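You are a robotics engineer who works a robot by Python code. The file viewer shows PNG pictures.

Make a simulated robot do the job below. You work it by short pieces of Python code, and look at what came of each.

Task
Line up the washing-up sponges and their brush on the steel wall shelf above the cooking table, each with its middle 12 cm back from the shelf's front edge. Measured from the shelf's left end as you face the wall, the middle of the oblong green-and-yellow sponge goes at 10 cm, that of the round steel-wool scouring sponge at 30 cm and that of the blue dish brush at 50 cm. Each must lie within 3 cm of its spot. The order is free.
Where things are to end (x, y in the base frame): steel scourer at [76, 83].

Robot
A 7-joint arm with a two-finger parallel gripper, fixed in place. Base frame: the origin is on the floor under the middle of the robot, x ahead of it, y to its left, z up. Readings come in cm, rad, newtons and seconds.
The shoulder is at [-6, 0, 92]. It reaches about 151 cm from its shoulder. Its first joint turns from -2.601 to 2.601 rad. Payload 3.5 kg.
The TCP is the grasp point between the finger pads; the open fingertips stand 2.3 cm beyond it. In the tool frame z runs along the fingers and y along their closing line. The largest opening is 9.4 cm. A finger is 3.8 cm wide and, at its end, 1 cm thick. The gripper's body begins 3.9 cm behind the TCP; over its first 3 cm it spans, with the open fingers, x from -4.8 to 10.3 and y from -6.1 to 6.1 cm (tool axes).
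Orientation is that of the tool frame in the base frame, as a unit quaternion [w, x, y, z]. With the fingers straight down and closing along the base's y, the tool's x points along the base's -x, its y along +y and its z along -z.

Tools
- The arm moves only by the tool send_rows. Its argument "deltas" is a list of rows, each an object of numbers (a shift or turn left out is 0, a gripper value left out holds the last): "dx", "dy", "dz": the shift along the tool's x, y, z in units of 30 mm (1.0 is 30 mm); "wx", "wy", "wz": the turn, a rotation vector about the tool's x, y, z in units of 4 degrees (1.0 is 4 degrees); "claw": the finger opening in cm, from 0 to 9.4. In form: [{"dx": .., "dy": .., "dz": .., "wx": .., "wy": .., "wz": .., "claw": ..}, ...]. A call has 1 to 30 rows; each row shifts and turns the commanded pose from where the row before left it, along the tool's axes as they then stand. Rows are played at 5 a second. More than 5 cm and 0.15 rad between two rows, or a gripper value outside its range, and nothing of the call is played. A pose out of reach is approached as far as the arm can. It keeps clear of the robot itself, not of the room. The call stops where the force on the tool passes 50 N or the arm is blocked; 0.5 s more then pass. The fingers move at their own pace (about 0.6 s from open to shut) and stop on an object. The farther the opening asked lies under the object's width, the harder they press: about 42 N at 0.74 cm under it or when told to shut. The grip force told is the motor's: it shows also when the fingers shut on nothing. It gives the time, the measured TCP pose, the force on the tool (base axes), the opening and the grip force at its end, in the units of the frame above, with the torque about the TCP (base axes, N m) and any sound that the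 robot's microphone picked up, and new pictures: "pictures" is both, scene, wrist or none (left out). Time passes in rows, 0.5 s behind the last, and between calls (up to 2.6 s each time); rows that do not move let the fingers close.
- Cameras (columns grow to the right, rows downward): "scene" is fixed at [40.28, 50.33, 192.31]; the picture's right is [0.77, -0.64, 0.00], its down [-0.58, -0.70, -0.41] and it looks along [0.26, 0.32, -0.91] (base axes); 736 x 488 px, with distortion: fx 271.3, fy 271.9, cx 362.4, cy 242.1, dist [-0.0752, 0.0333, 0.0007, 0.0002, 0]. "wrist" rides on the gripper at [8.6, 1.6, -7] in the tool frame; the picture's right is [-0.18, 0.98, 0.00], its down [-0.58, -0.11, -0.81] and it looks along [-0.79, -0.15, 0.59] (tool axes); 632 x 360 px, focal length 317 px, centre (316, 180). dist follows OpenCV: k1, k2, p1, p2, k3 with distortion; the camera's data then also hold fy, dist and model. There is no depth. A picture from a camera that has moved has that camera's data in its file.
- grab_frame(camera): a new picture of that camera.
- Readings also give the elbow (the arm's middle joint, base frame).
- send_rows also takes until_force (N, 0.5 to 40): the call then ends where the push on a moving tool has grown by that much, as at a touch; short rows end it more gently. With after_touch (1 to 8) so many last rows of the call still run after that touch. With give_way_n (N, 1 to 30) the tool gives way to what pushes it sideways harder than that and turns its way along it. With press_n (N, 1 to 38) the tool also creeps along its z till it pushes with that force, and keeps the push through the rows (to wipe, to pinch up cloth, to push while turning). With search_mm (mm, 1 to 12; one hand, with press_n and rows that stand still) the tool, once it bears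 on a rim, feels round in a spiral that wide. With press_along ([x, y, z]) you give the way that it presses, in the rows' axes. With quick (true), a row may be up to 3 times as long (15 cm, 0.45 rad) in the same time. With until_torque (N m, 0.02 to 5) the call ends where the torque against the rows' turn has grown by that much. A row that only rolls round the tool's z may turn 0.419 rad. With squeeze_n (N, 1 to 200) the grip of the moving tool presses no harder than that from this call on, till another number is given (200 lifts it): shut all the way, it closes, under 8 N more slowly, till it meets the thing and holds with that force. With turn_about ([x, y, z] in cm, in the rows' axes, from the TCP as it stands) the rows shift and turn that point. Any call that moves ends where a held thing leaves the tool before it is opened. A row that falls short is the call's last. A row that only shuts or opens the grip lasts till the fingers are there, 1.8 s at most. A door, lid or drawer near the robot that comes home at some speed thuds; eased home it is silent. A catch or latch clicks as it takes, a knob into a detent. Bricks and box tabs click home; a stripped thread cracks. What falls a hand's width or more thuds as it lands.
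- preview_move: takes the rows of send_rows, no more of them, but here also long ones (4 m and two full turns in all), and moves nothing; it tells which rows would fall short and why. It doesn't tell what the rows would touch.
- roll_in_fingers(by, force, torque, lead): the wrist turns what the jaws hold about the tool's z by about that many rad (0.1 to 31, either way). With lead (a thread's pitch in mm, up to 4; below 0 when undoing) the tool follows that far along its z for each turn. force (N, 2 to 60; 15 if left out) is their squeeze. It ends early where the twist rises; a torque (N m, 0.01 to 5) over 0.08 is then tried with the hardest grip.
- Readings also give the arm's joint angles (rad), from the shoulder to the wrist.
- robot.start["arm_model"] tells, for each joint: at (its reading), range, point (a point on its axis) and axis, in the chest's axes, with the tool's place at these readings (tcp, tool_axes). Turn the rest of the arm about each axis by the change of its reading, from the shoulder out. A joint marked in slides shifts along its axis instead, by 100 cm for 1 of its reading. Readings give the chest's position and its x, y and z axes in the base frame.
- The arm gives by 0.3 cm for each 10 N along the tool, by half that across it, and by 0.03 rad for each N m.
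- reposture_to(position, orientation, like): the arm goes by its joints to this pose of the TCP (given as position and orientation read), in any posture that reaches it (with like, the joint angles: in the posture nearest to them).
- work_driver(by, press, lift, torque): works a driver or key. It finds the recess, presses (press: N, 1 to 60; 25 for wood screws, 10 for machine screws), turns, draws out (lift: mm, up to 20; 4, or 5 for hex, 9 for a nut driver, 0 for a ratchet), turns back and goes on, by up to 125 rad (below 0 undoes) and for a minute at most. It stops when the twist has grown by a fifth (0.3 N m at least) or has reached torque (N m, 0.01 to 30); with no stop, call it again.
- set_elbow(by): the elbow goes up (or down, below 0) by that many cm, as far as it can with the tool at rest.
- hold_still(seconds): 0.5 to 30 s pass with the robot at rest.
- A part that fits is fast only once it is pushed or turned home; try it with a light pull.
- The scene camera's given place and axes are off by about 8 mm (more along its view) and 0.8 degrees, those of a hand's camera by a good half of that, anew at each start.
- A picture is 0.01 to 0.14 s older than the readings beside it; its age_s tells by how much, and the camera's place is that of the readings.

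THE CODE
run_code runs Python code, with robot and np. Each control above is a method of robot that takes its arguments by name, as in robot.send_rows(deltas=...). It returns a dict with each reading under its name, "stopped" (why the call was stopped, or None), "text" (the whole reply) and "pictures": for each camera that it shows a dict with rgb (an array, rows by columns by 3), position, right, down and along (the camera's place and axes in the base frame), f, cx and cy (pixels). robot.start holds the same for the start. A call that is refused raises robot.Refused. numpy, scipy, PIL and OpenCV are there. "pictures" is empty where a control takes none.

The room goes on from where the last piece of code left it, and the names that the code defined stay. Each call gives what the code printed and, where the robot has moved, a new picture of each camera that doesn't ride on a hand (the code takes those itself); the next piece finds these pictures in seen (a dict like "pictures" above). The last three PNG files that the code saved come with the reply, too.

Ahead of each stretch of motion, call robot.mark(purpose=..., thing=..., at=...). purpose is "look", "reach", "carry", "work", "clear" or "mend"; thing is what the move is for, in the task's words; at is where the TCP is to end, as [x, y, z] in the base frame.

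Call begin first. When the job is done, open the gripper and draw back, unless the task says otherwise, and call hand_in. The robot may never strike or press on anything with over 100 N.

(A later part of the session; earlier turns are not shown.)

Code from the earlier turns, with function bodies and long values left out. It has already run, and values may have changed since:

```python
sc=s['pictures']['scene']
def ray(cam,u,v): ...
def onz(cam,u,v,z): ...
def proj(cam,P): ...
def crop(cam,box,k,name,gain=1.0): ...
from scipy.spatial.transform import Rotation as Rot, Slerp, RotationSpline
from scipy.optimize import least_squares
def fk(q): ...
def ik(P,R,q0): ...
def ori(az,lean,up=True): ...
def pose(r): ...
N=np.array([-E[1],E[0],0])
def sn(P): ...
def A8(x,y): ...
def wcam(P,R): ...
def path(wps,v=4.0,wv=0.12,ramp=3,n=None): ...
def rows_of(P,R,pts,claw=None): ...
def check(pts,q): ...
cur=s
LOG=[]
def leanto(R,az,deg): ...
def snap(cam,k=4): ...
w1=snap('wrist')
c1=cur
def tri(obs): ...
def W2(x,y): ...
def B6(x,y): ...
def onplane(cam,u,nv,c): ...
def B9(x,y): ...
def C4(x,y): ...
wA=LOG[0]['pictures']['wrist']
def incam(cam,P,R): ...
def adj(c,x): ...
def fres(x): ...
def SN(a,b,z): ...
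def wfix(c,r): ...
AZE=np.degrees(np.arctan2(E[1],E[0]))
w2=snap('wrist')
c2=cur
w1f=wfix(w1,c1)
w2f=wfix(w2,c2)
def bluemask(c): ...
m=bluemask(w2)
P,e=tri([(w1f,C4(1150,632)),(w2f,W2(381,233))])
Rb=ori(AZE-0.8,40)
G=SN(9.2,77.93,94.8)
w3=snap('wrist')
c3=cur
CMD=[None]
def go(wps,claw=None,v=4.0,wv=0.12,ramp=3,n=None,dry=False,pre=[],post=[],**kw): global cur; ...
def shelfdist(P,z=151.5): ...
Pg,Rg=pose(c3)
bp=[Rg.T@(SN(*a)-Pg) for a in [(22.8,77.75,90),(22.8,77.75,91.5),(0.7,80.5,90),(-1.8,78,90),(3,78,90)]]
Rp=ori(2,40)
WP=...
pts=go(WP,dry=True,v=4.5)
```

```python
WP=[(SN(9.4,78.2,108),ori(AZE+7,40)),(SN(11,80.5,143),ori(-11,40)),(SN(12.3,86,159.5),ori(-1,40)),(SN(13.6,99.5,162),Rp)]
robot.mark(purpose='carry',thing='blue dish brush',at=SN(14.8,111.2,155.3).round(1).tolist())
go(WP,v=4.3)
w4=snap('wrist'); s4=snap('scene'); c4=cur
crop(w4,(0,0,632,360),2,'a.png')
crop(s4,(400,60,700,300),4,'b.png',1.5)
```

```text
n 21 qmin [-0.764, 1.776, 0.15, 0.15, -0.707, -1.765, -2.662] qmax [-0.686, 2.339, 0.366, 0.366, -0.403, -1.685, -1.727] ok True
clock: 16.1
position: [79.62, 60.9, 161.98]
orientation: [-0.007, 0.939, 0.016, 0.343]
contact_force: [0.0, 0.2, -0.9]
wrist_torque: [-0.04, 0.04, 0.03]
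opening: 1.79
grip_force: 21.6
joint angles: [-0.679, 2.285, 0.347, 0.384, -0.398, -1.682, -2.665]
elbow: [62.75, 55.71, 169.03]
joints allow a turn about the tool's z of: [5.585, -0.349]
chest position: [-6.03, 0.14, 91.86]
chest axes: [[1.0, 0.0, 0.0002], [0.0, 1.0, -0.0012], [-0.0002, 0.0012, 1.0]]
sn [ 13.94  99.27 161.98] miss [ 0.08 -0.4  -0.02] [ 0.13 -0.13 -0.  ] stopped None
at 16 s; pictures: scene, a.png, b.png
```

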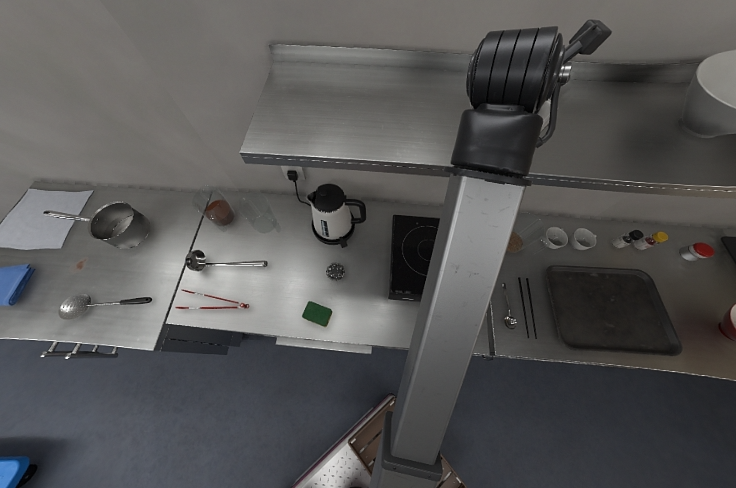

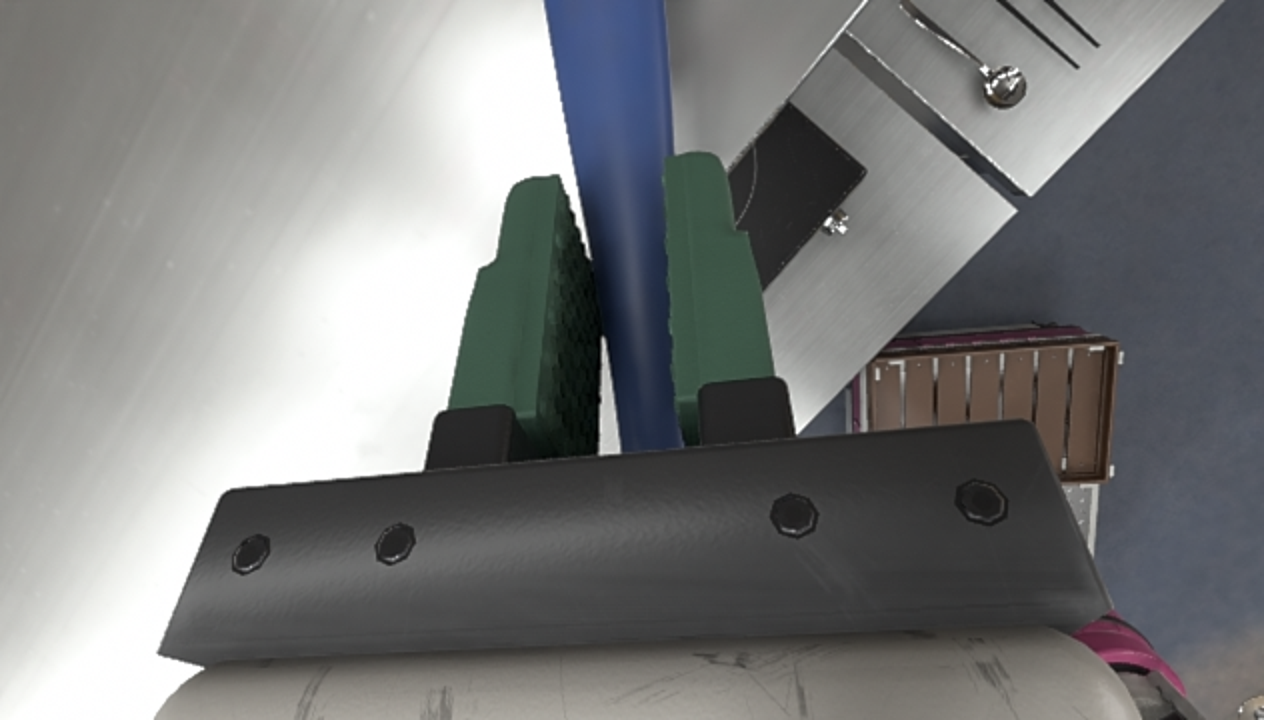

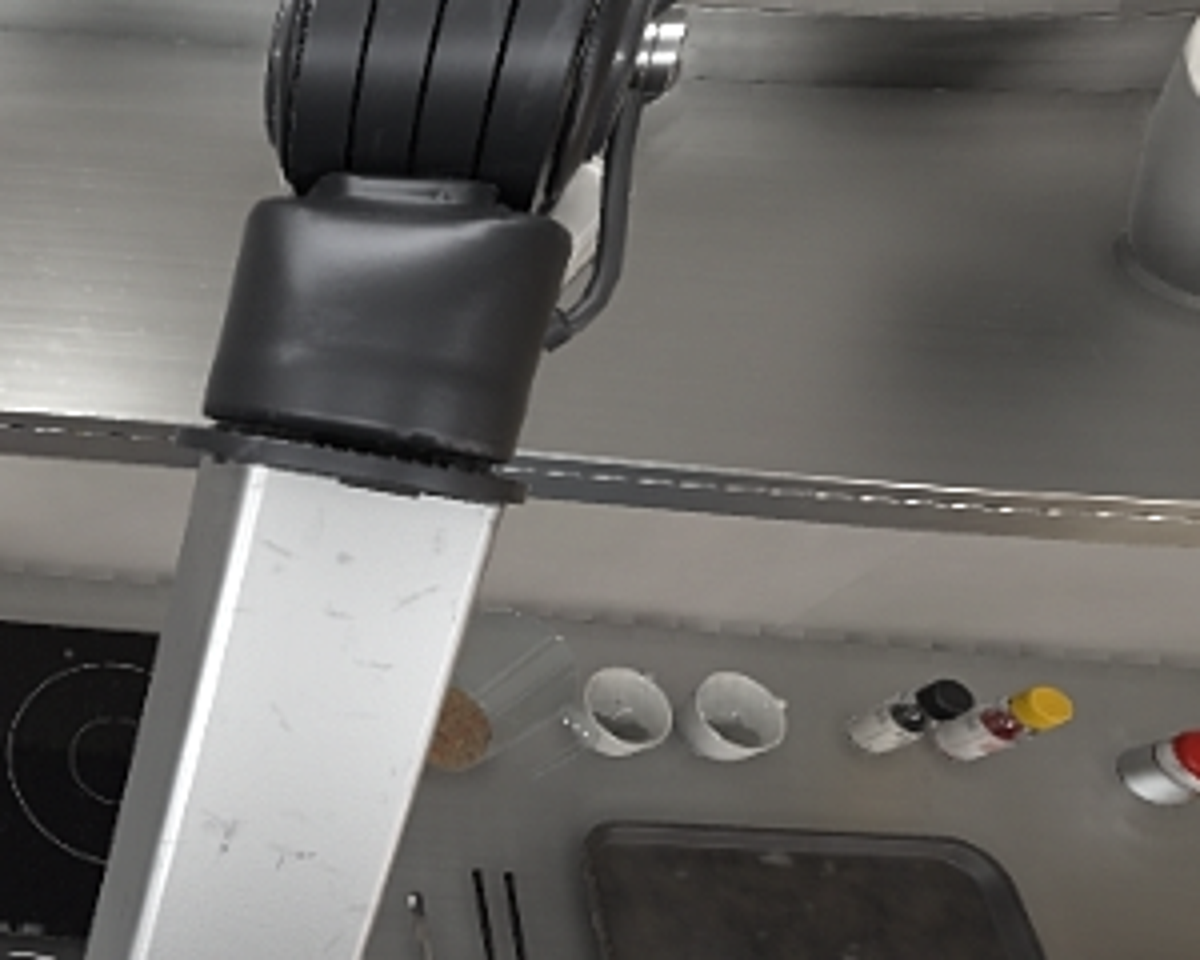

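```python
w4f=wfix(w4,c4)
print(sn(w4f['position']))
for z in (149,150,151,152):
    print(z,'wrist',sn(onz(w4f,*W2(868,2),z)),sn(onz(w4f,*W2(729,174),z)),'scene',sn(onz(sc,239,152.6,z)),sn(onz(sc,400,162.5,z)),sn(onz(sc,550,175,z)),sn(onz(sc,690,184.3,z)),'back',sn(onz(sc,273.2,60.8,z)))
print('table edge',sn(onz(w4f,*W2(1222,2),90)),sn(onz(w4f,*W2(800,430),90)))
print('corner',sn(onz(w4f,*W2(1018,211),90)),sn(onz(sc,*B6(781,392),90)))
print('hob',sn(onz(w4f,*W2(866,171),96.3)),sn(onz(sc,*B9(885,845),96.3)),sn(onz(w1f,*C4(296,130),96.3)))
```

```text
[ 16.69  99.69 173.17]
149 wrist [ 24.78  99.72 149.  ] [ 17.77  99.74 149.  ] scene [-36.03 102.08 149.  ] [ -2.17 101.98 149.  ] [ 28.68 101.88 149.  ] [ 56.42 101.98 149.  ] back [-36.16 133.85 149.  ]
150 wrist [ 24.45  99.72 150.  ] [ 17.73  99.73 150.  ] scene [-35.35 101.21 150.  ] [ -2.27 101.11 150.  ] [ 27.87 101.01 150.  ] [ 54.96 101.1  150.  ] back [-35.48 132.24 150.  ]
151 wrist [ 24.11  99.72 151.  ] [ 17.68  99.73 151.  ] scene [-34.67 100.33 151.  ] [ -2.37 100.24 151.  ] [ 27.05 100.13 151.  ] [ 53.51 100.23 151.  ] back [-34.8  130.63 151.  ]
152 wrist [ 23.78  99.72 152.  ] [ 17.64  99.73 152.  ] scene [-34.    99.45 152.  ] [ -2.48  99.36 152.  ] [ 26.24  99.26 152.  ] [ 52.05  99.36 152.  ] back [-34.12 129.02 152.  ]
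table edge [66.75 69.98 90.  ] [ 0.99 70.61 90.  ]
corner [38.46 70.07 90.  ] [38.27 70.28 90.  ]
hob [29.81 88.07 96.3 ] [29.32 88.5  96.3 ] [29.69 87.6  96.3 ]
at 16 s; pictures: none, as the robot has not moved
```

```python
CMD[0]=(SN(13.6,99.5,162)+np.array([0.08,-0.18,0.07]),Rp)
robot.mark(purpose='carry',thing='blue dish brush',at=SN(14.7,110.8,155.8).round(1).tolist())
r=go([(SN(14.3,107,160.3),Rp),(SN(14.7,110.8,157.6),Rp)],v=3.5,ramp=2)
if isinstance(r,dict) and r['stopped'] is None:
    w5=r['pictures']['wrist']; c5=r
    CMD[0]=(SN(14.7,110.8,157.6),Rp)
    go([(SN(14.7,110.8,154.2),Rp)],v=0.35,ramp=1,until_force=3)
    CMD[0]=None
w6=snap('wrist'); c6=cur
crop(w6,(0,0,632,360),2,'a.png')
```

```text
n 5 qmin [-0.687, 2.203, 0.372, 0.372, -0.402, -1.677, -2.66] qmax [-0.684, 2.276, 0.397, 0.397, -0.401, -1.611, -2.63] ok True
clock: 17.5
position: [88.31, 68.52, 157.81]
orientation: [-0.007, 0.939, 0.016, 0.343]
contact_force: [-0.2, 0.7, -1.4]
wrist_torque: [0.04, -0.04, 0.0]
opening: 1.79
grip_force: 21.8
joint angles: [-0.684, 2.204, 0.386, 0.408, -0.398, -1.611, -2.63]
elbow: [71.2, 62.8, 165.5]
joints allow a turn about the tool's z of: [5.585, -0.349]
chest position: [-6.01, 0.08, 91.97]
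chest axes: [[1.0, 0.0, 0.0001], [0.0, 1.0, -0.0014], [-0.0001, 0.0014, 1.0]]
sn [ 14.78 110.79 157.81] miss [ 0.05 -0.06  0.21] [ 0.13 -0.13 -0.  ] stopped None
n 10 qmin [-0.687, 2.182, 0.387, 0.387, -0.401, -1.609, -2.629] qmax [-0.687, 2.201, 0.396, 0.396, -0.401, -1.592, -2.622] ok True
clock: 19.6
position: [88.36, 68.53, 155.65]
orientation: [-0.007, 0.939, 0.017, 0.343]
contact_force: [-0.8, 0.5, -0.3]
wrist_torque: [0.0, 0.0, 0.0]
opening: 1.79
grip_force: 21.6
joint angles: [-0.684, 2.192, 0.38, 0.401, -0.398, -1.599, -2.627]
elbow: [71.21, 62.71, 162.9]
joints allow a turn about the tool's z of: [5.585, -0.349]
chest position: [-6.01, 0.07, 91.97]
chest axes: [[1.0, 0.0, 0.0002], [0.0, 1.0, -0.0014], [-0.0002, 0.0014, 1.0]]
stopped in row 8: the force on the tool changed by as much as was asked; the commanded pose now lies on the row's line, as far along as the tool got
sn [ 14.81 110.84 155.65] miss [ 0.1  -0.05  1.45] [ 0.09 -0.13  0.11] stopped stopped in row 8: the force on the tool changed by as much as was asked; the commanded pose now lies on the row's line, as far along as the tool got
at 20 s; pictures: scene, a.png
```

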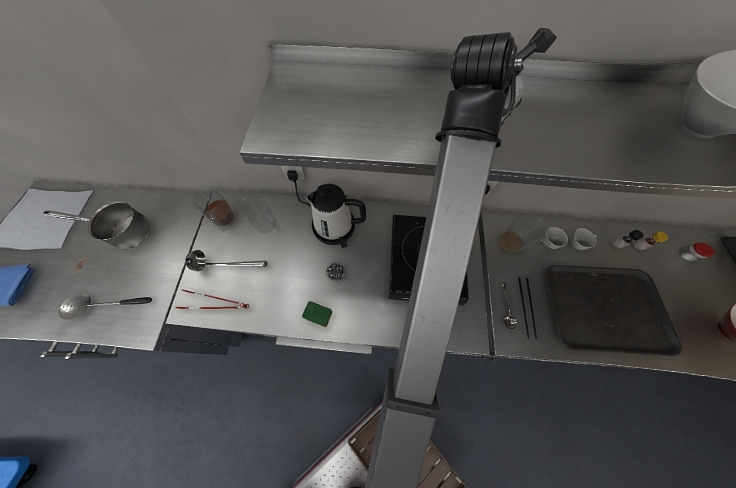

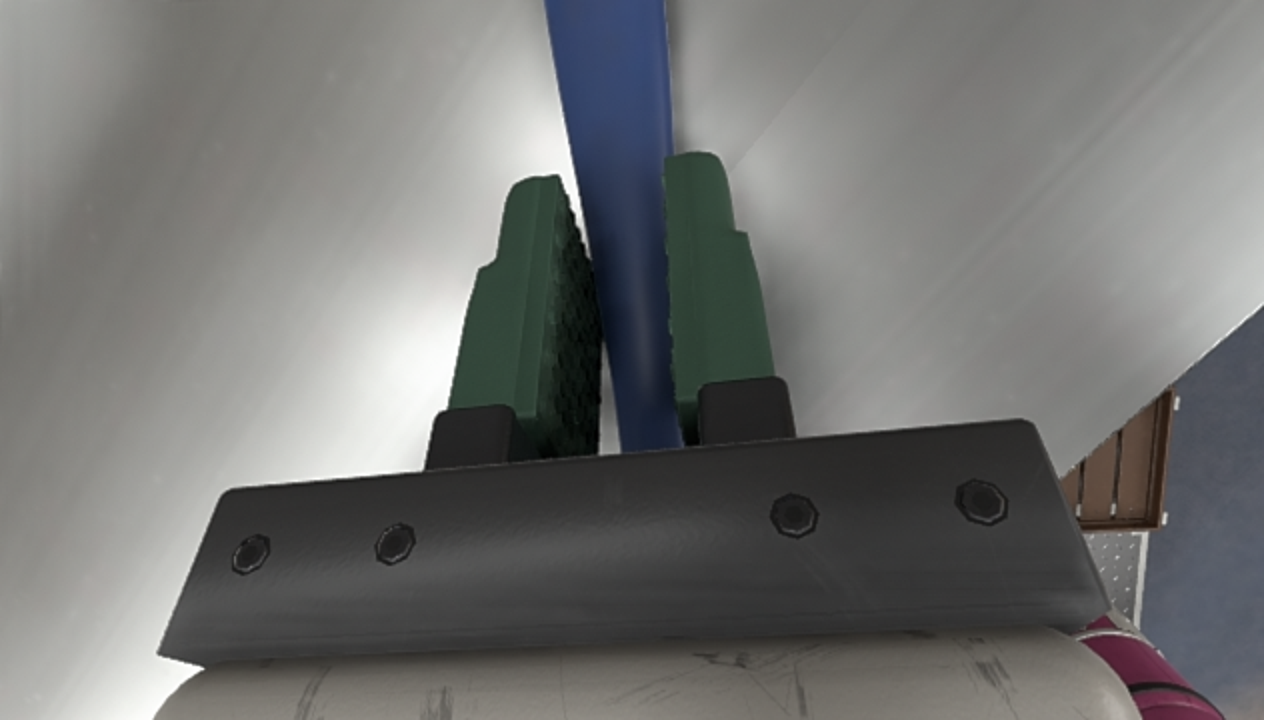

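```python
w6f=wfix(w6,c6)
ez=[sn(onplane(w6f,W2(*u),N,99.72)) for u in [(1262,307),(1062,478)]]; print(ez)
assert abs(np.mean([e[2] for e in ez])-151)<1.0
P,R=pose(cur)
Pc=P-8*Rp[:,2]
robot.mark(purpose='clear',thing='blue dish brush',at=Pc.round(1).tolist())
go([(Pc,Rp)],v=3,ramp=2,pre=[dict(claw=5.0)])
CMD[0]=(Pc,Rp)
w7=snap('wrist'); c7=cur
crop(w7,(0,0,632,360),2,'a.png')
Rs=ori(25,34)
WP=[(SN(7,94,163),ori(6,39)),(SN(1,86,153),ori(11,37)),(SN(-7,86,133),ori(17,36)),(SN(-19.5,95,102),Rs)]
pts=go(WP,dry=True,v=4.4)
gp=[np.array(a,float) for a in [(1.9,5.7,2.3),(1.9,-5.7,2.3),(-1.9,5.7,2.3),(-1.9,-5.7,2.3),(2.6,6.3,-3.9),(2.6,-6.3,-3.9),(-2.6,-6.3,-3.9),(-2.6,6.3,-3.9),(-4.8,2,-4),(-4.8,-2,-4),(11,0,-5.5),(11,3.5,-5.5),(11.5,1.6,-8)]]
print([round(float(min(shelfdist(p+r@b) for b in gp)),1) for p,r in pts])
```

```text
[array([ 23.48,  99.72, 150.77]), array([ 17.74,  99.72, 150.7 ])]
n 4 qmin [-0.716, 2.2, 0.391, 0.391, -0.418, -1.66, -2.626] qmax [-0.69, 2.246, 0.394, 0.394, -0.402, -1.607, -2.626] ok True
clock: 21.5
position: [83.28, 68.2, 161.94]
orientation: [-0.007, 0.939, 0.016, 0.343]
contact_force: [-0.9, -0.2, 1.1]
wrist_torque: [-0.01, -0.01, -0.02]
opening: 4.97
grip_force: 0.1
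joint angles: [-0.712, 2.248, 0.384, 0.405, -0.415, -1.658, -2.628]
elbow: [66.64, 62.27, 168.85]
joints allow a turn about the tool's z of: [5.585, -0.349]
chest position: [-6.02, 0.07, 91.97]
chest axes: [[1.0, -0.0001, 0.0002], [0.0001, 1.0, -0.0013], [-0.0002, 0.0013, 1.0]]
sn [ 11.42 107.03 161.94] miss [ 0.06 -0.15  0.16] [ 0.13 -0.13 -0.  ] stopped None
n 22 qmin [-0.996, 1.828, 0.2, 0.2, -0.415, -1.753, -2.699] qmax [-0.717, 2.332, 0.389, 0.389, -0.311, -1.321, -2.584] ok True
NOT MOVED: every row is in reach
[7.6, 8.0, 8.4, 8.6, 8.8, 8.5, 7.8, 8.5, 9.3, 10.0, 9.9, 9.4, 9.3, 10.7, 12.4, 14.8, 17.8, 21.0, 24.4, 27.9, 30.2, 31.4]
at 22 s; pictures: scene, a.png
```

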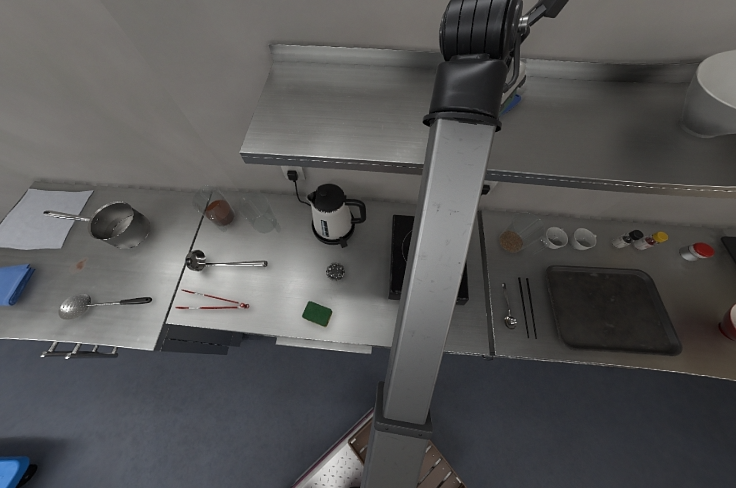

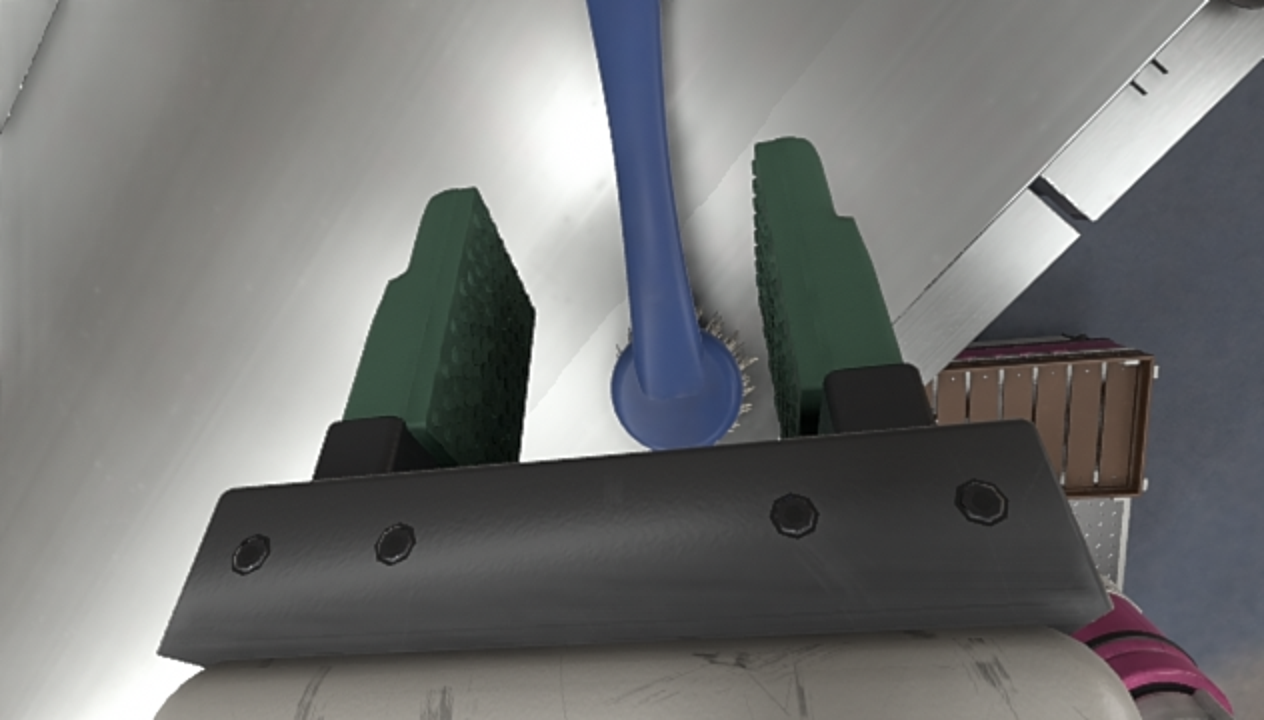

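```python
w7f=wfix(w7,c7); print('head',sn(onz(w7f,*W2(677,390),154.3)),'edge',sn(onz(w7f,*W2(1208,2),151)),sn(onz(w7f,*W2(893,322),151)),'back',sn(onz(w7f,*W2(30,65),151)))
robot.mark(purpose='reach',thing='steel-wool scouring sponge',at=SN(-19.6,95.8,93.3).round(1).tolist())
go(WP,v=4.4,claw={6:9.4})
CMD[0]=WP[-1]
w8=snap('wrist'); s8=snap('scene'); c8=cur
crop(w8,(0,0,632,360),2,'a.png')
crop(s8,(400,60,600,200),6,'b.png',1.5)
```

```text
head [  9.08 104.71 154.3 ] edge [ 27.24  99.99 151.  ] [ 14.86 100.16 151.  ] back [  2.48 129.75 151.  ]
n 22 qmin [-0.996, 1.828, 0.2, 0.2, -0.415, -1.753, -2.699] qmax [-0.717, 2.332, 0.389, 0.389, -0.311, -1.321, -2.584] ok True
clock: 26.4
position: [52.57, 81.31, 102.22]
orientation: [-0.064, 0.935, 0.205, 0.283]
contact_force: [0.6, -0.6, 0.3]
wrist_torque: [0.0, 0.0, 0.01]
opening: 9.39
grip_force: 0.0
joint angles: [-0.995, 1.833, 0.197, 0.213, -0.305, -1.326, -2.581]
elbow: [38.91, 68.9, 113.96]
joints allow a turn about the tool's z of: [5.585, -0.349]
chest position: [-6.04, 0.08, 91.97]
chest axes: [[1.0, 0.0, 0.0004], [0.0, 1.0, -0.0015], [-0.0004, 0.0015, 1.0]]
sn [-19.65  94.81 102.22] miss [-0.24 -0.03  0.22] [ 0.07  0.34 -0.2 ] stopped None
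at 26 s; pictures: scene, a.png, b.png
```

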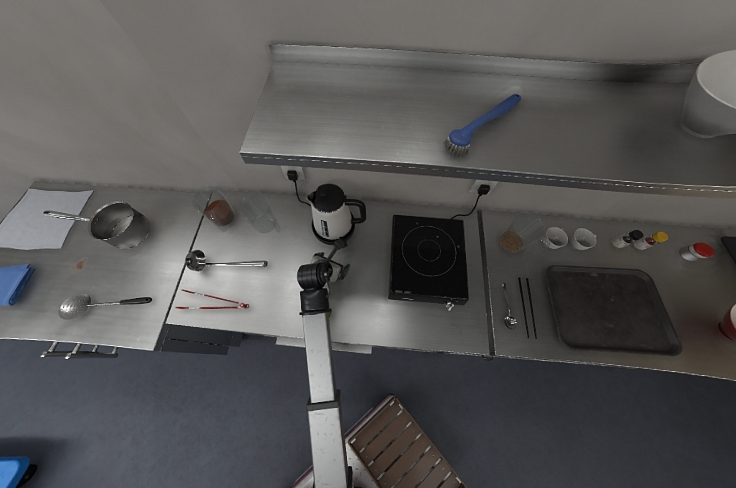

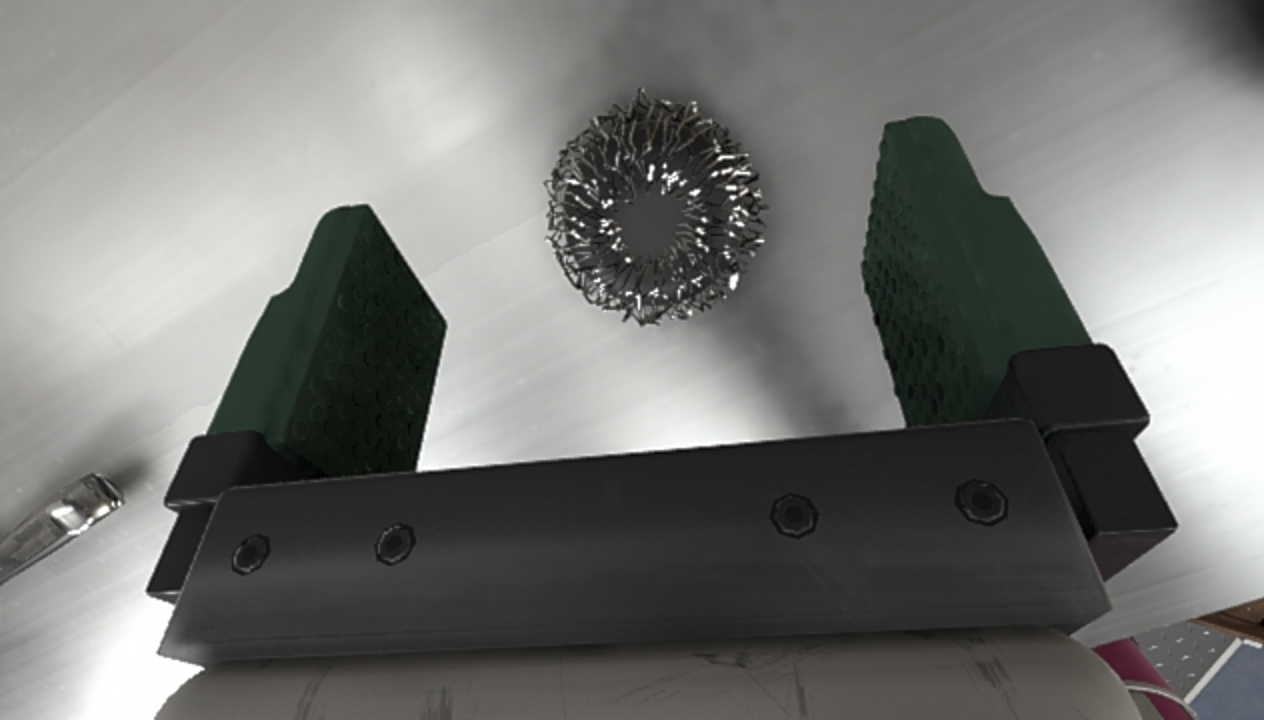

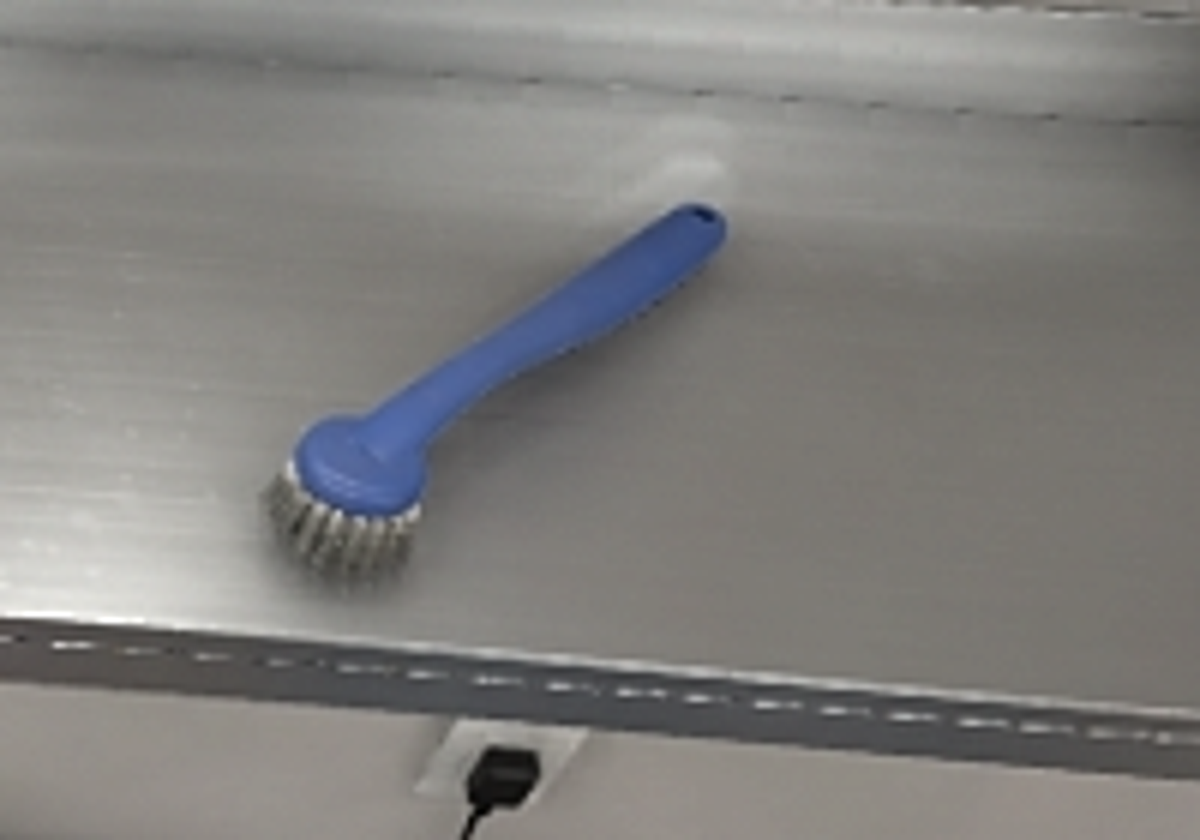

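```python
w8f=wfix(w8,c8)
A=sn(onz(sc,239,152.6,151.1))
h=sn(onz(s8,400+360/6-.5,60+457/6-.5,154.4)); e=sn(onz(s8,400+703/6-.5,60+213/6-.5,152.7))
u=(e-h); u[2]=0; u/=np.linalg.norm(u); mid=((h-2.2*u)+(e+1.0*u))/2
print(A,h,e,'mid from corner',mid-A)
ring=[(548,210),(560,155),(595,118),(645,97),(700,105),(745,150),(765,210),(750,265),(715,303),(660,322),(600,305),(560,262)]
Q=np.array([sn(onz(w8f,*W2(*u),91.7)) for u in ring])
f=least_squares(lambda x:np.hypot(Q[:,0]-x[0],Q[:,1]-x[1])-x[2],[-20,96,3.5]); print(f.x,f.fun)
for z in (92.5,93,93.5,94): print(sn(onz(w8f,*W2(648,224),z)))
print('table edge',sn(onz(w8f,*W2(1262,597),90)),sn(onz(w8f,*W2(1095,647),90)))
```

```text
[-34.61 100.24 151.1 ] [  8.49 104.94 154.4 ] [ 23.04 120.64 152.7 ] mid from corner [49.97 12.11  2.45]
[-19.58  95.61   3.62] [-0.04  0.01 -0.03  0.04  0.07 -0.08 -0.   -0.01 -0.    0.05  0.   -0.01]
[-19.77  95.55  92.5 ]
[-19.7  95.6  93. ]
[-19.63  95.64  93.5 ]
[-19.56  95.69  94.  ]
table edge [-5.47 70.57 90.  ] [-11.85  70.53  90.  ]
at 26 s; pictures: none, as the robot has not moved
```

```python
G=SN(-19.65,95.35,93.25)
robot.mark(purpose='reach',thing='steel-wool scouring sponge',at=G.round(1).tolist())
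go([(G,Rs)],v=2.5,ramp=3,post=[dict(claw=0),{}],squeeze_n=14)
CMD[0]=(G,Rs)
w9=snap('wrist'); c9=cur
crop(w9,(0,0,632,360),2,'a.png')
WP=[(SN(-18.5,93.5,106),Rs),(SN(-12,88,134),Rs),(SN(-9,89,152),Rs),(SN(-6.8,98,160.5),Rs),(SN(-5,107,159.3),Rs),(SN(-4.5,111.7,155.8),Rs)]
pts=go(WP,dry=True,v=4.3)
gps=gp+[Rs.T@np.array([3.6*N[0],3.6*N[1],-3.3])]
print([round(float(min(shelfdist(p+r@b,151.1) for b in gps)),1) for p,r in pts])
```

```text
n 6 qmin [-0.996, 1.737, 0.199, 0.199, -0.32, -1.314, -2.581] qmax [-0.996, 1.821, 0.206, 0.206, -0.312, -1.234, -2.553] ok True
clock: 31.9
position: [52.68, 81.76, 93.53]
orientation: [-0.063, 0.934, 0.205, 0.285]
contact_force: [-0.4, -0.4, 2.1]
mean force: [-0.5, -0.21, 2.16]
wrist_torque: [-0.04, -0.06, -0.01]
opening: 5.47
grip_force: 8.1
joint angles: [-0.997, 1.742, 0.19, 0.206, -0.318, -1.241, -2.55]
elbow: [38.86, 69.0, 106.16]
joints allow a turn about the tool's z of: [5.411, -0.349]
chest position: [-6.04, 0.08, 91.97]
chest axes: [[1.0, 0.0, 0.0004], [0.0, 1.0, -0.0014], [-0.0004, 0.0014, 1.0]]
sn [-19.89  95.21  93.53] miss [-0.27  0.07  0.28] [ 0.02  0.07 -0.23] stopped None
n 23 qmin [-0.996, 1.752, 0.199, 0.199, -0.318, -1.753, -2.833] qmax [-0.826, 2.307, 0.392, 0.392, -0.215, -1.249, -2.559] ok True
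NOT MOVED: every row is in reach
[38.4, 35.6, 31.4, 27.3, 23.3, 19.5, 15.8, 12.5, 9.7, 7.9, 6.3, 6.3, 6.6, 6.9, 6.4, 5.6, 4.8, 5.8, 6.0, 5.4, 4.2, 2.4, 1.4]
at 32 s; pictures: scene, a.png
```

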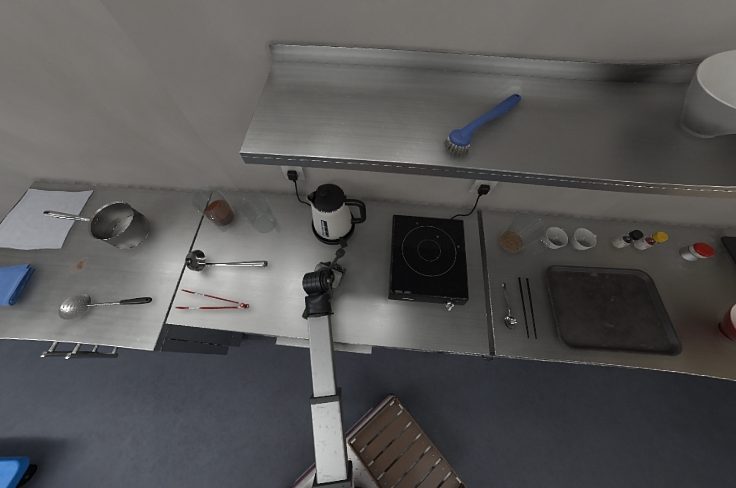

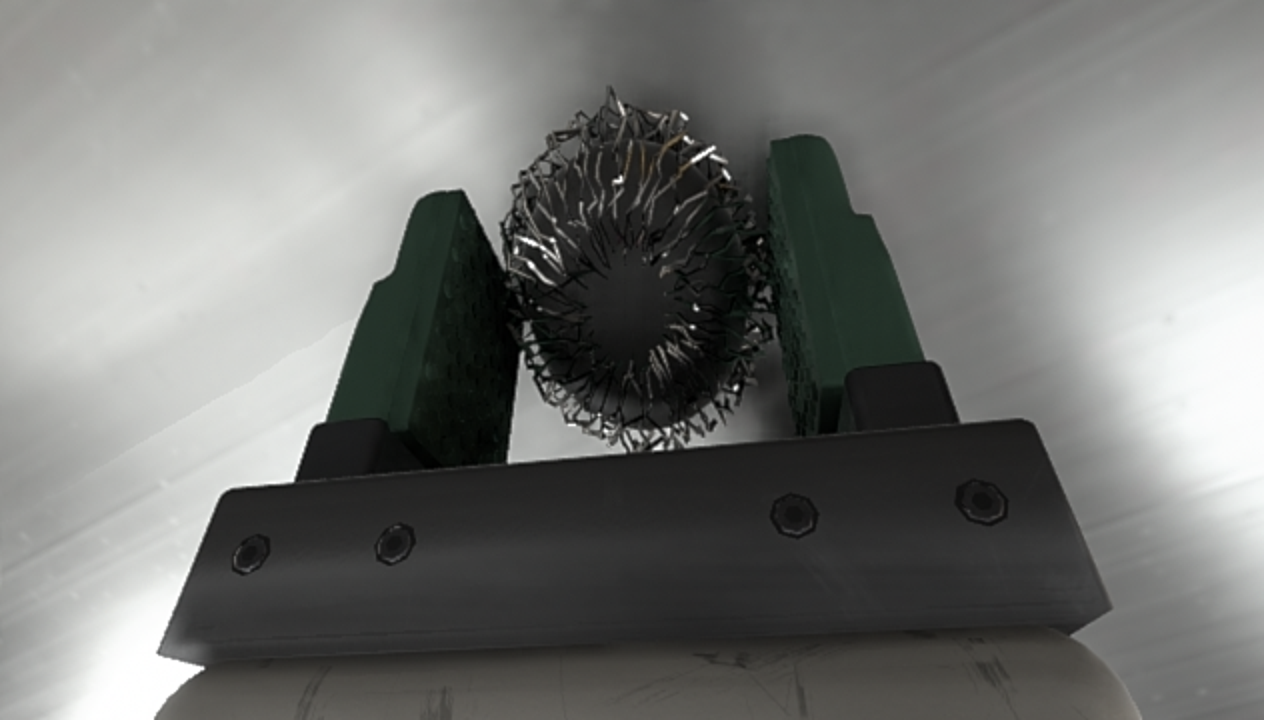

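```python
WP[-1]=(SN(-4.5,111.65,155.8),Rs)
robot.mark(purpose='carry',thing='steel-wool scouring sponge',at=SN(-4.5,111.65,154.6).round(1).tolist())
r=go(WP,v=4.3)
if isinstance(r,dict) and r['stopped'] is None and r['opening']>3:
    CMD[0]=WP[-1]
    G=SN(-4.5,111.65,154.4)
    r=go([(G,Rs)],v=0.4,ramp=1,until_force=3)
    CMD[0]=(G,Rs) if r['stopped'] is None else None
w10=snap('wrist'); c10=cur
crop(w10,(0,0,632,360),2,'a.png')
```

```text
n 23 qmin [-0.996, 1.752, 0.199, 0.199, -0.318, -1.753, -2.833] qmax [-0.826, 2.307, 0.392, 0.392, -0.215, -1.249, -2.559] ok True
clock: 37.0
position: [74.99, 82.62, 155.74]
orientation: [-0.064, 0.934, 0.208, 0.283]
contact_force: [-0.5, 0.5, -0.3]
wrist_torque: [-0.03, 0.0, 0.0]
opening: 4.62
grip_force: 10.6
joint angles: [-0.826, 2.204, 0.384, 0.398, -0.209, -1.646, -2.831]
elbow: [61.04, 72.19, 164.32]
joints allow a turn about the tool's z of: [5.76, -0.175]
chest position: [-6.02, 0.09, 91.97]
chest axes: [[1.0, 0.0, 0.0002], [0.0, 1.0, -0.0015], [-0.0002, 0.0015, 1.0]]
sn [ -4.61 111.48 155.74] miss [-0.19 -0.04 -0.06] [-0.02  0.28  0.14] stopped None
n 4 qmin [-0.826, 2.193, 0.388, 0.388, -0.215, -1.64, -2.828] qmax [-0.826, 2.199, 0.391, 0.391, -0.214, -1.633, -2.827] ok True
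clock: 38.7
position: [74.88, 82.61, 154.65]
orientation: [-0.063, 0.934, 0.208, 0.284]
contact_force: [-0.4, 0.0, -0.8]
wrist_torque: [0.01, 0.01, 0.01]
opening: 4.6
grip_force: 11.3
joint angles: [-0.826, 2.197, 0.38, 0.394, -0.209, -1.641, -2.829]
elbow: [60.86, 72.34, 163.07]
joints allow a turn about the tool's z of: [5.76, -0.175]
chest position: [-6.02, 0.09, 91.97]
chest axes: [[1.0, 0.0, 0.0002], [0.0, 1.0, -0.0015], [-0.0002, 0.0015, 1.0]]
stopped in row 4: the force on the tool changed by as much as was asked; the commanded pose now lies on the row's line, as far along as the tool got
sn [ -4.68 111.4  154.65] miss [-0.3  -0.05  0.25] [-0.1   0.15  0.1 ] stopped stopped in row 4: the force on the tool changed by as much as was asked; the commanded pose now lies on the row's line, as far along as the tool got
at 39 s; pictures: scene, a.png
```

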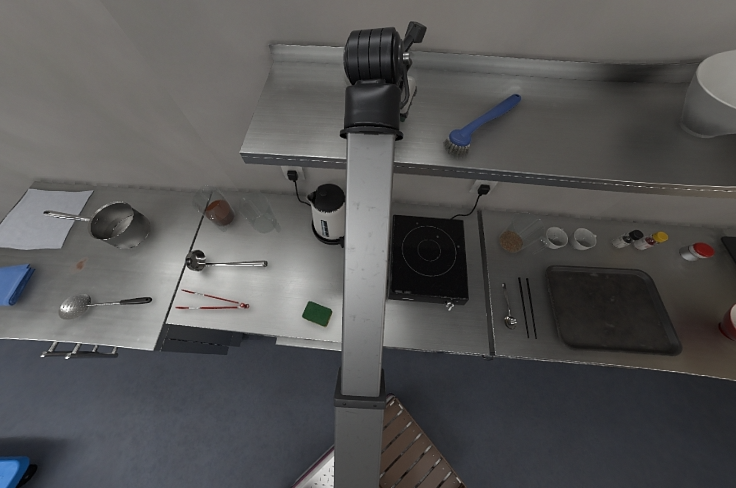

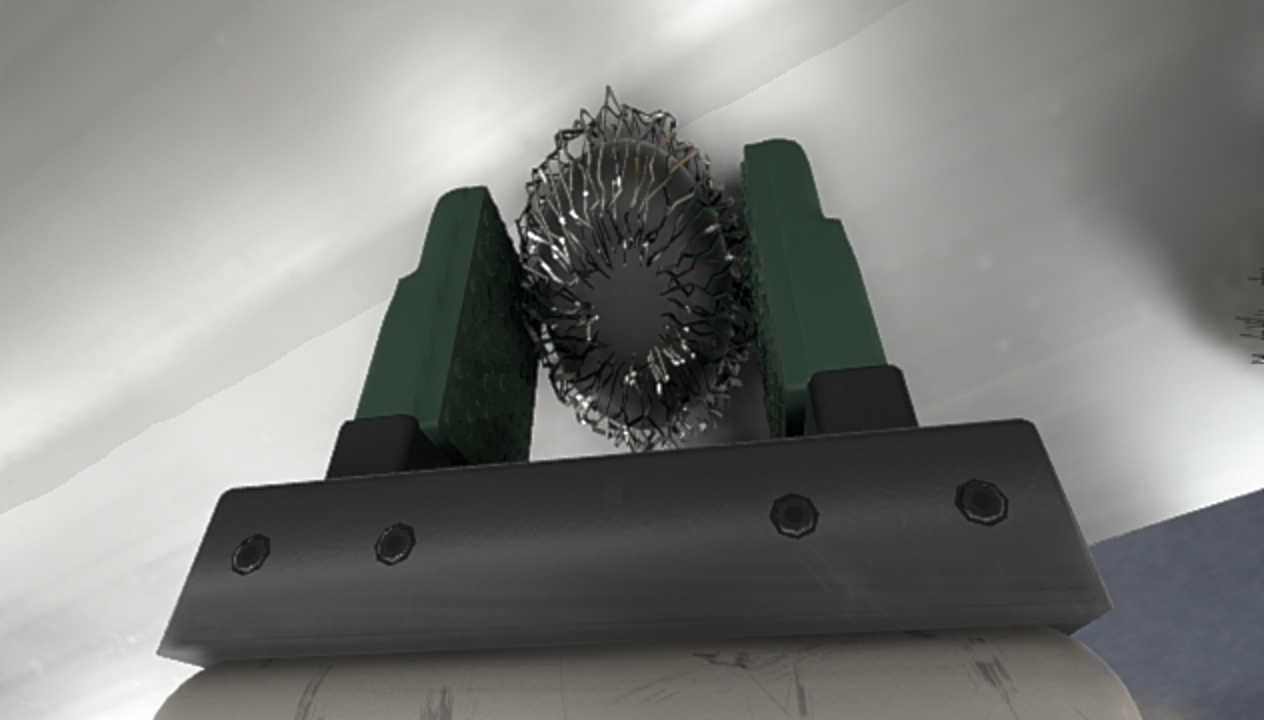

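```python
P,R=pose(cur); P=np.r_[G[:2],P[2]]; CMD[0]=(P,Rs)
Pc=P-8*Rs[:,2]
robot.mark(purpose='clear',thing='steel-wool scouring sponge',at=Pc.round(1).tolist())
go([(Pc,Rs)],v=3,ramp=2,pre=[dict(claw=9.4)])
CMD[0]=(Pc,Rs)
w11=snap('wrist'); c11=cur
crop(w11,(0,0,632,360),2,'a.png')
Rq=ori(119.1,36,False)
aq=np.array([np.cos(np.radians(119.1)),np.sin(np.radians(119.1)),0])
Gq=SN(-24.05,79.0,93.3)
sl=Slerp([0,1],Rot.from_matrix([Rs,Rq]))
WP=[(SN(-8,95,162),sl(0.04).as_matrix()),(SN(-10,86.5,151),sl(0.15).as_matrix()),(SN(-13.5,81,127),sl(0.53).as_matrix()),(Gq-6.5*aq+[0,0,6.5],Rq)]
pts=go(WP,dry=True,v=4.4)
print([round(float(min(shelfdist(p+r@b,151.1) for b in gp)),1) for p,r in pts])
```

```text
n 4 qmin [-0.843, 2.204, 0.389, 0.389, -0.225, -1.695, -2.827] qmax [-0.829, 2.253, 0.392, 0.392, -0.216, -1.645, -2.827] ok True
clock: 40.8
position: [71.23, 80.84, 161.21]
orientation: [-0.063, 0.934, 0.209, 0.283]
contact_force: [0.1, 0.4, 0.6]
wrist_torque: [-0.03, -0.02, -0.01]
opening: 9.39
grip_force: 0.1
joint angles: [-0.84, 2.255, 0.386, 0.398, -0.222, -1.7, -2.831]
elbow: [57.42, 70.74, 169.47]
joints allow a turn about the tool's z of: [5.76, -0.175]
chest position: [-6.02, 0.09, 91.97]
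chest axes: [[1.0, 0.0, 0.0003], [0.0, 1.0, -0.0015], [-0.0003, 0.0015, 1.0]]
sn [ -6.03 107.58 161.21] miss [ 0.1   0.07 -0.07] [-0.16  0.25  0.22] stopped None
n 22 qmin [-0.889, 1.84, 0.138, 0.138, -0.226, -1.935, -2.821] qmax [-0.841, 2.326, 0.388, 0.388, 0.589, -1.601, -1.146] ok True
NOT MOVED: every row is in reach
[7.4, 7.6, 8.0, 8.7, 8.7, 7.3, 7.4, 8.5, 9.6, 10.9, 12.3, 14.5, 17.4, 20.7, 24.3, 27.5, 30.8, 34.1, 37.6, 41.2, 43.6, 44.8]
at 41 s; pictures: scene, a.png
```

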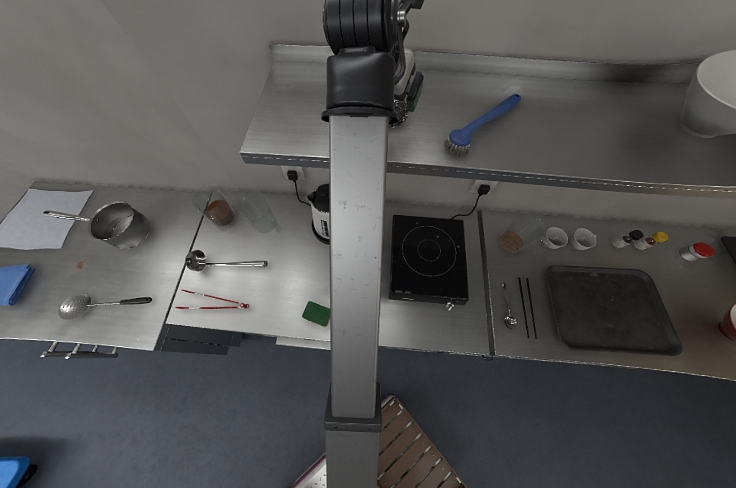

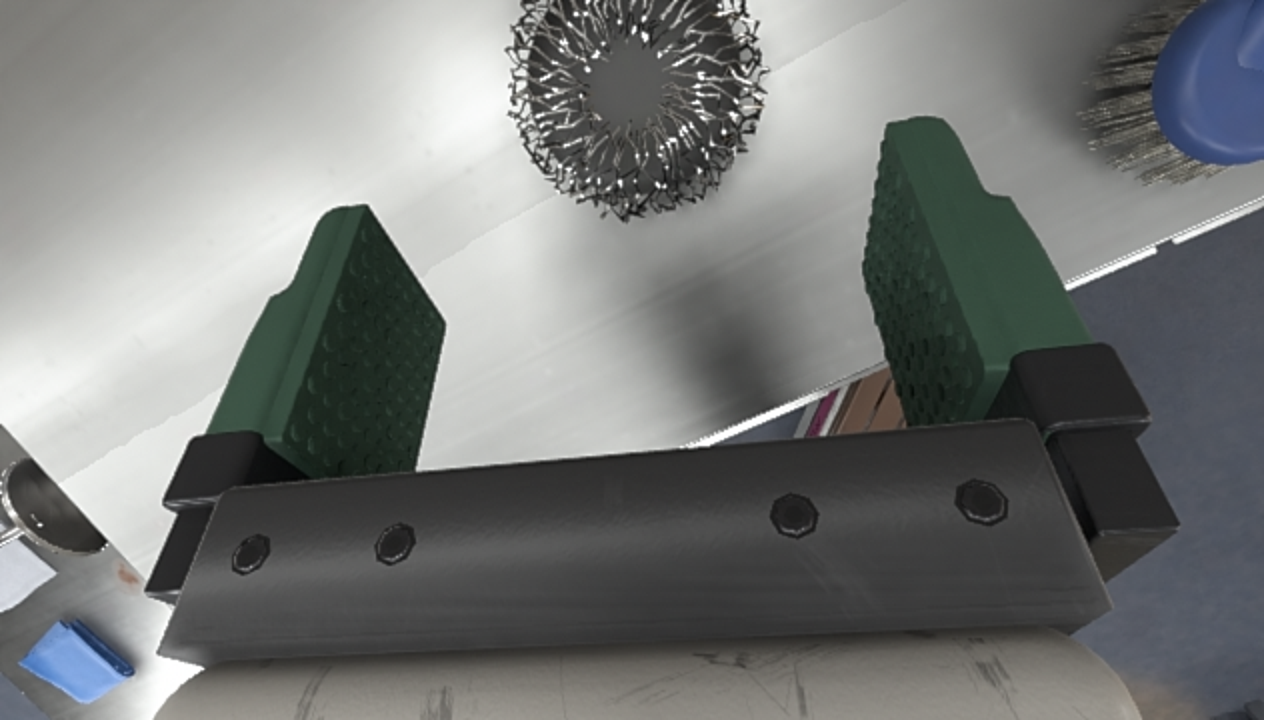

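```python
w11f=wfix(w11,c11)
print('left end',sn(onz(w11f,*W2(2,424),151.1)),sn(onz(w11f,*W2(143,582),151.1)),'edge',sn(onz(w11f,*W2(690,445),151.1)),'scourer',sn(onz(w11f,*W2(628,85),154.5)))
robot.mark(purpose='reach',thing='green-and-yellow sponge',at=Gq.round(1).tolist())
go(WP,v=4.4)
CMD[0]=WP[-1]
w12=snap('wrist'); s12=snap('scene'); c12=cur
crop(w12,(0,0,632,360),2,'a.png')
crop(s12,(280,270,420,380),8,'b.png',1.4)
```

```text
left end [-33.69 113.61 151.1 ] [-33.92 104.9  151.1 ] edge [ -8.64 100.23 151.1 ] scourer [ -4.43 111.73 154.5 ]
n 22 qmin [-0.889, 1.84, 0.138, 0.138, -0.226, -1.935, -2.821] qmax [-0.841, 2.326, 0.388, 0.388, 0.589, -1.601, -1.146] ok True
clock: 46.0
position: [41.15, 67.47, 99.9]
orientation: [-0.156, 0.818, -0.482, -0.27]
contact_force: [-0.3, -0.3, 0.2]
wrist_torque: [0.03, -0.04, 0.03]
opening: 9.39
grip_force: 0.0
joint angles: [-0.841, 1.843, 0.131, 0.141, 0.599, -1.602, -1.141]
elbow: [39.75, 51.23, 110.98]
joints allow a turn about the tool's z of: [4.014, -1.745]
chest position: [-6.04, 0.06, 91.97]
chest axes: [[1.0, 0.0, 0.0004], [0.0, 1.0, -0.0012], [-0.0004, 0.0012, 1.0]]
sn [-18.07  76.94  99.9 ] miss [-0.35  0.01  0.1 ] [ 0.18  0.43 -0.02] stopped None
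at 46 s; pictures: scene, a.png, b.png
```

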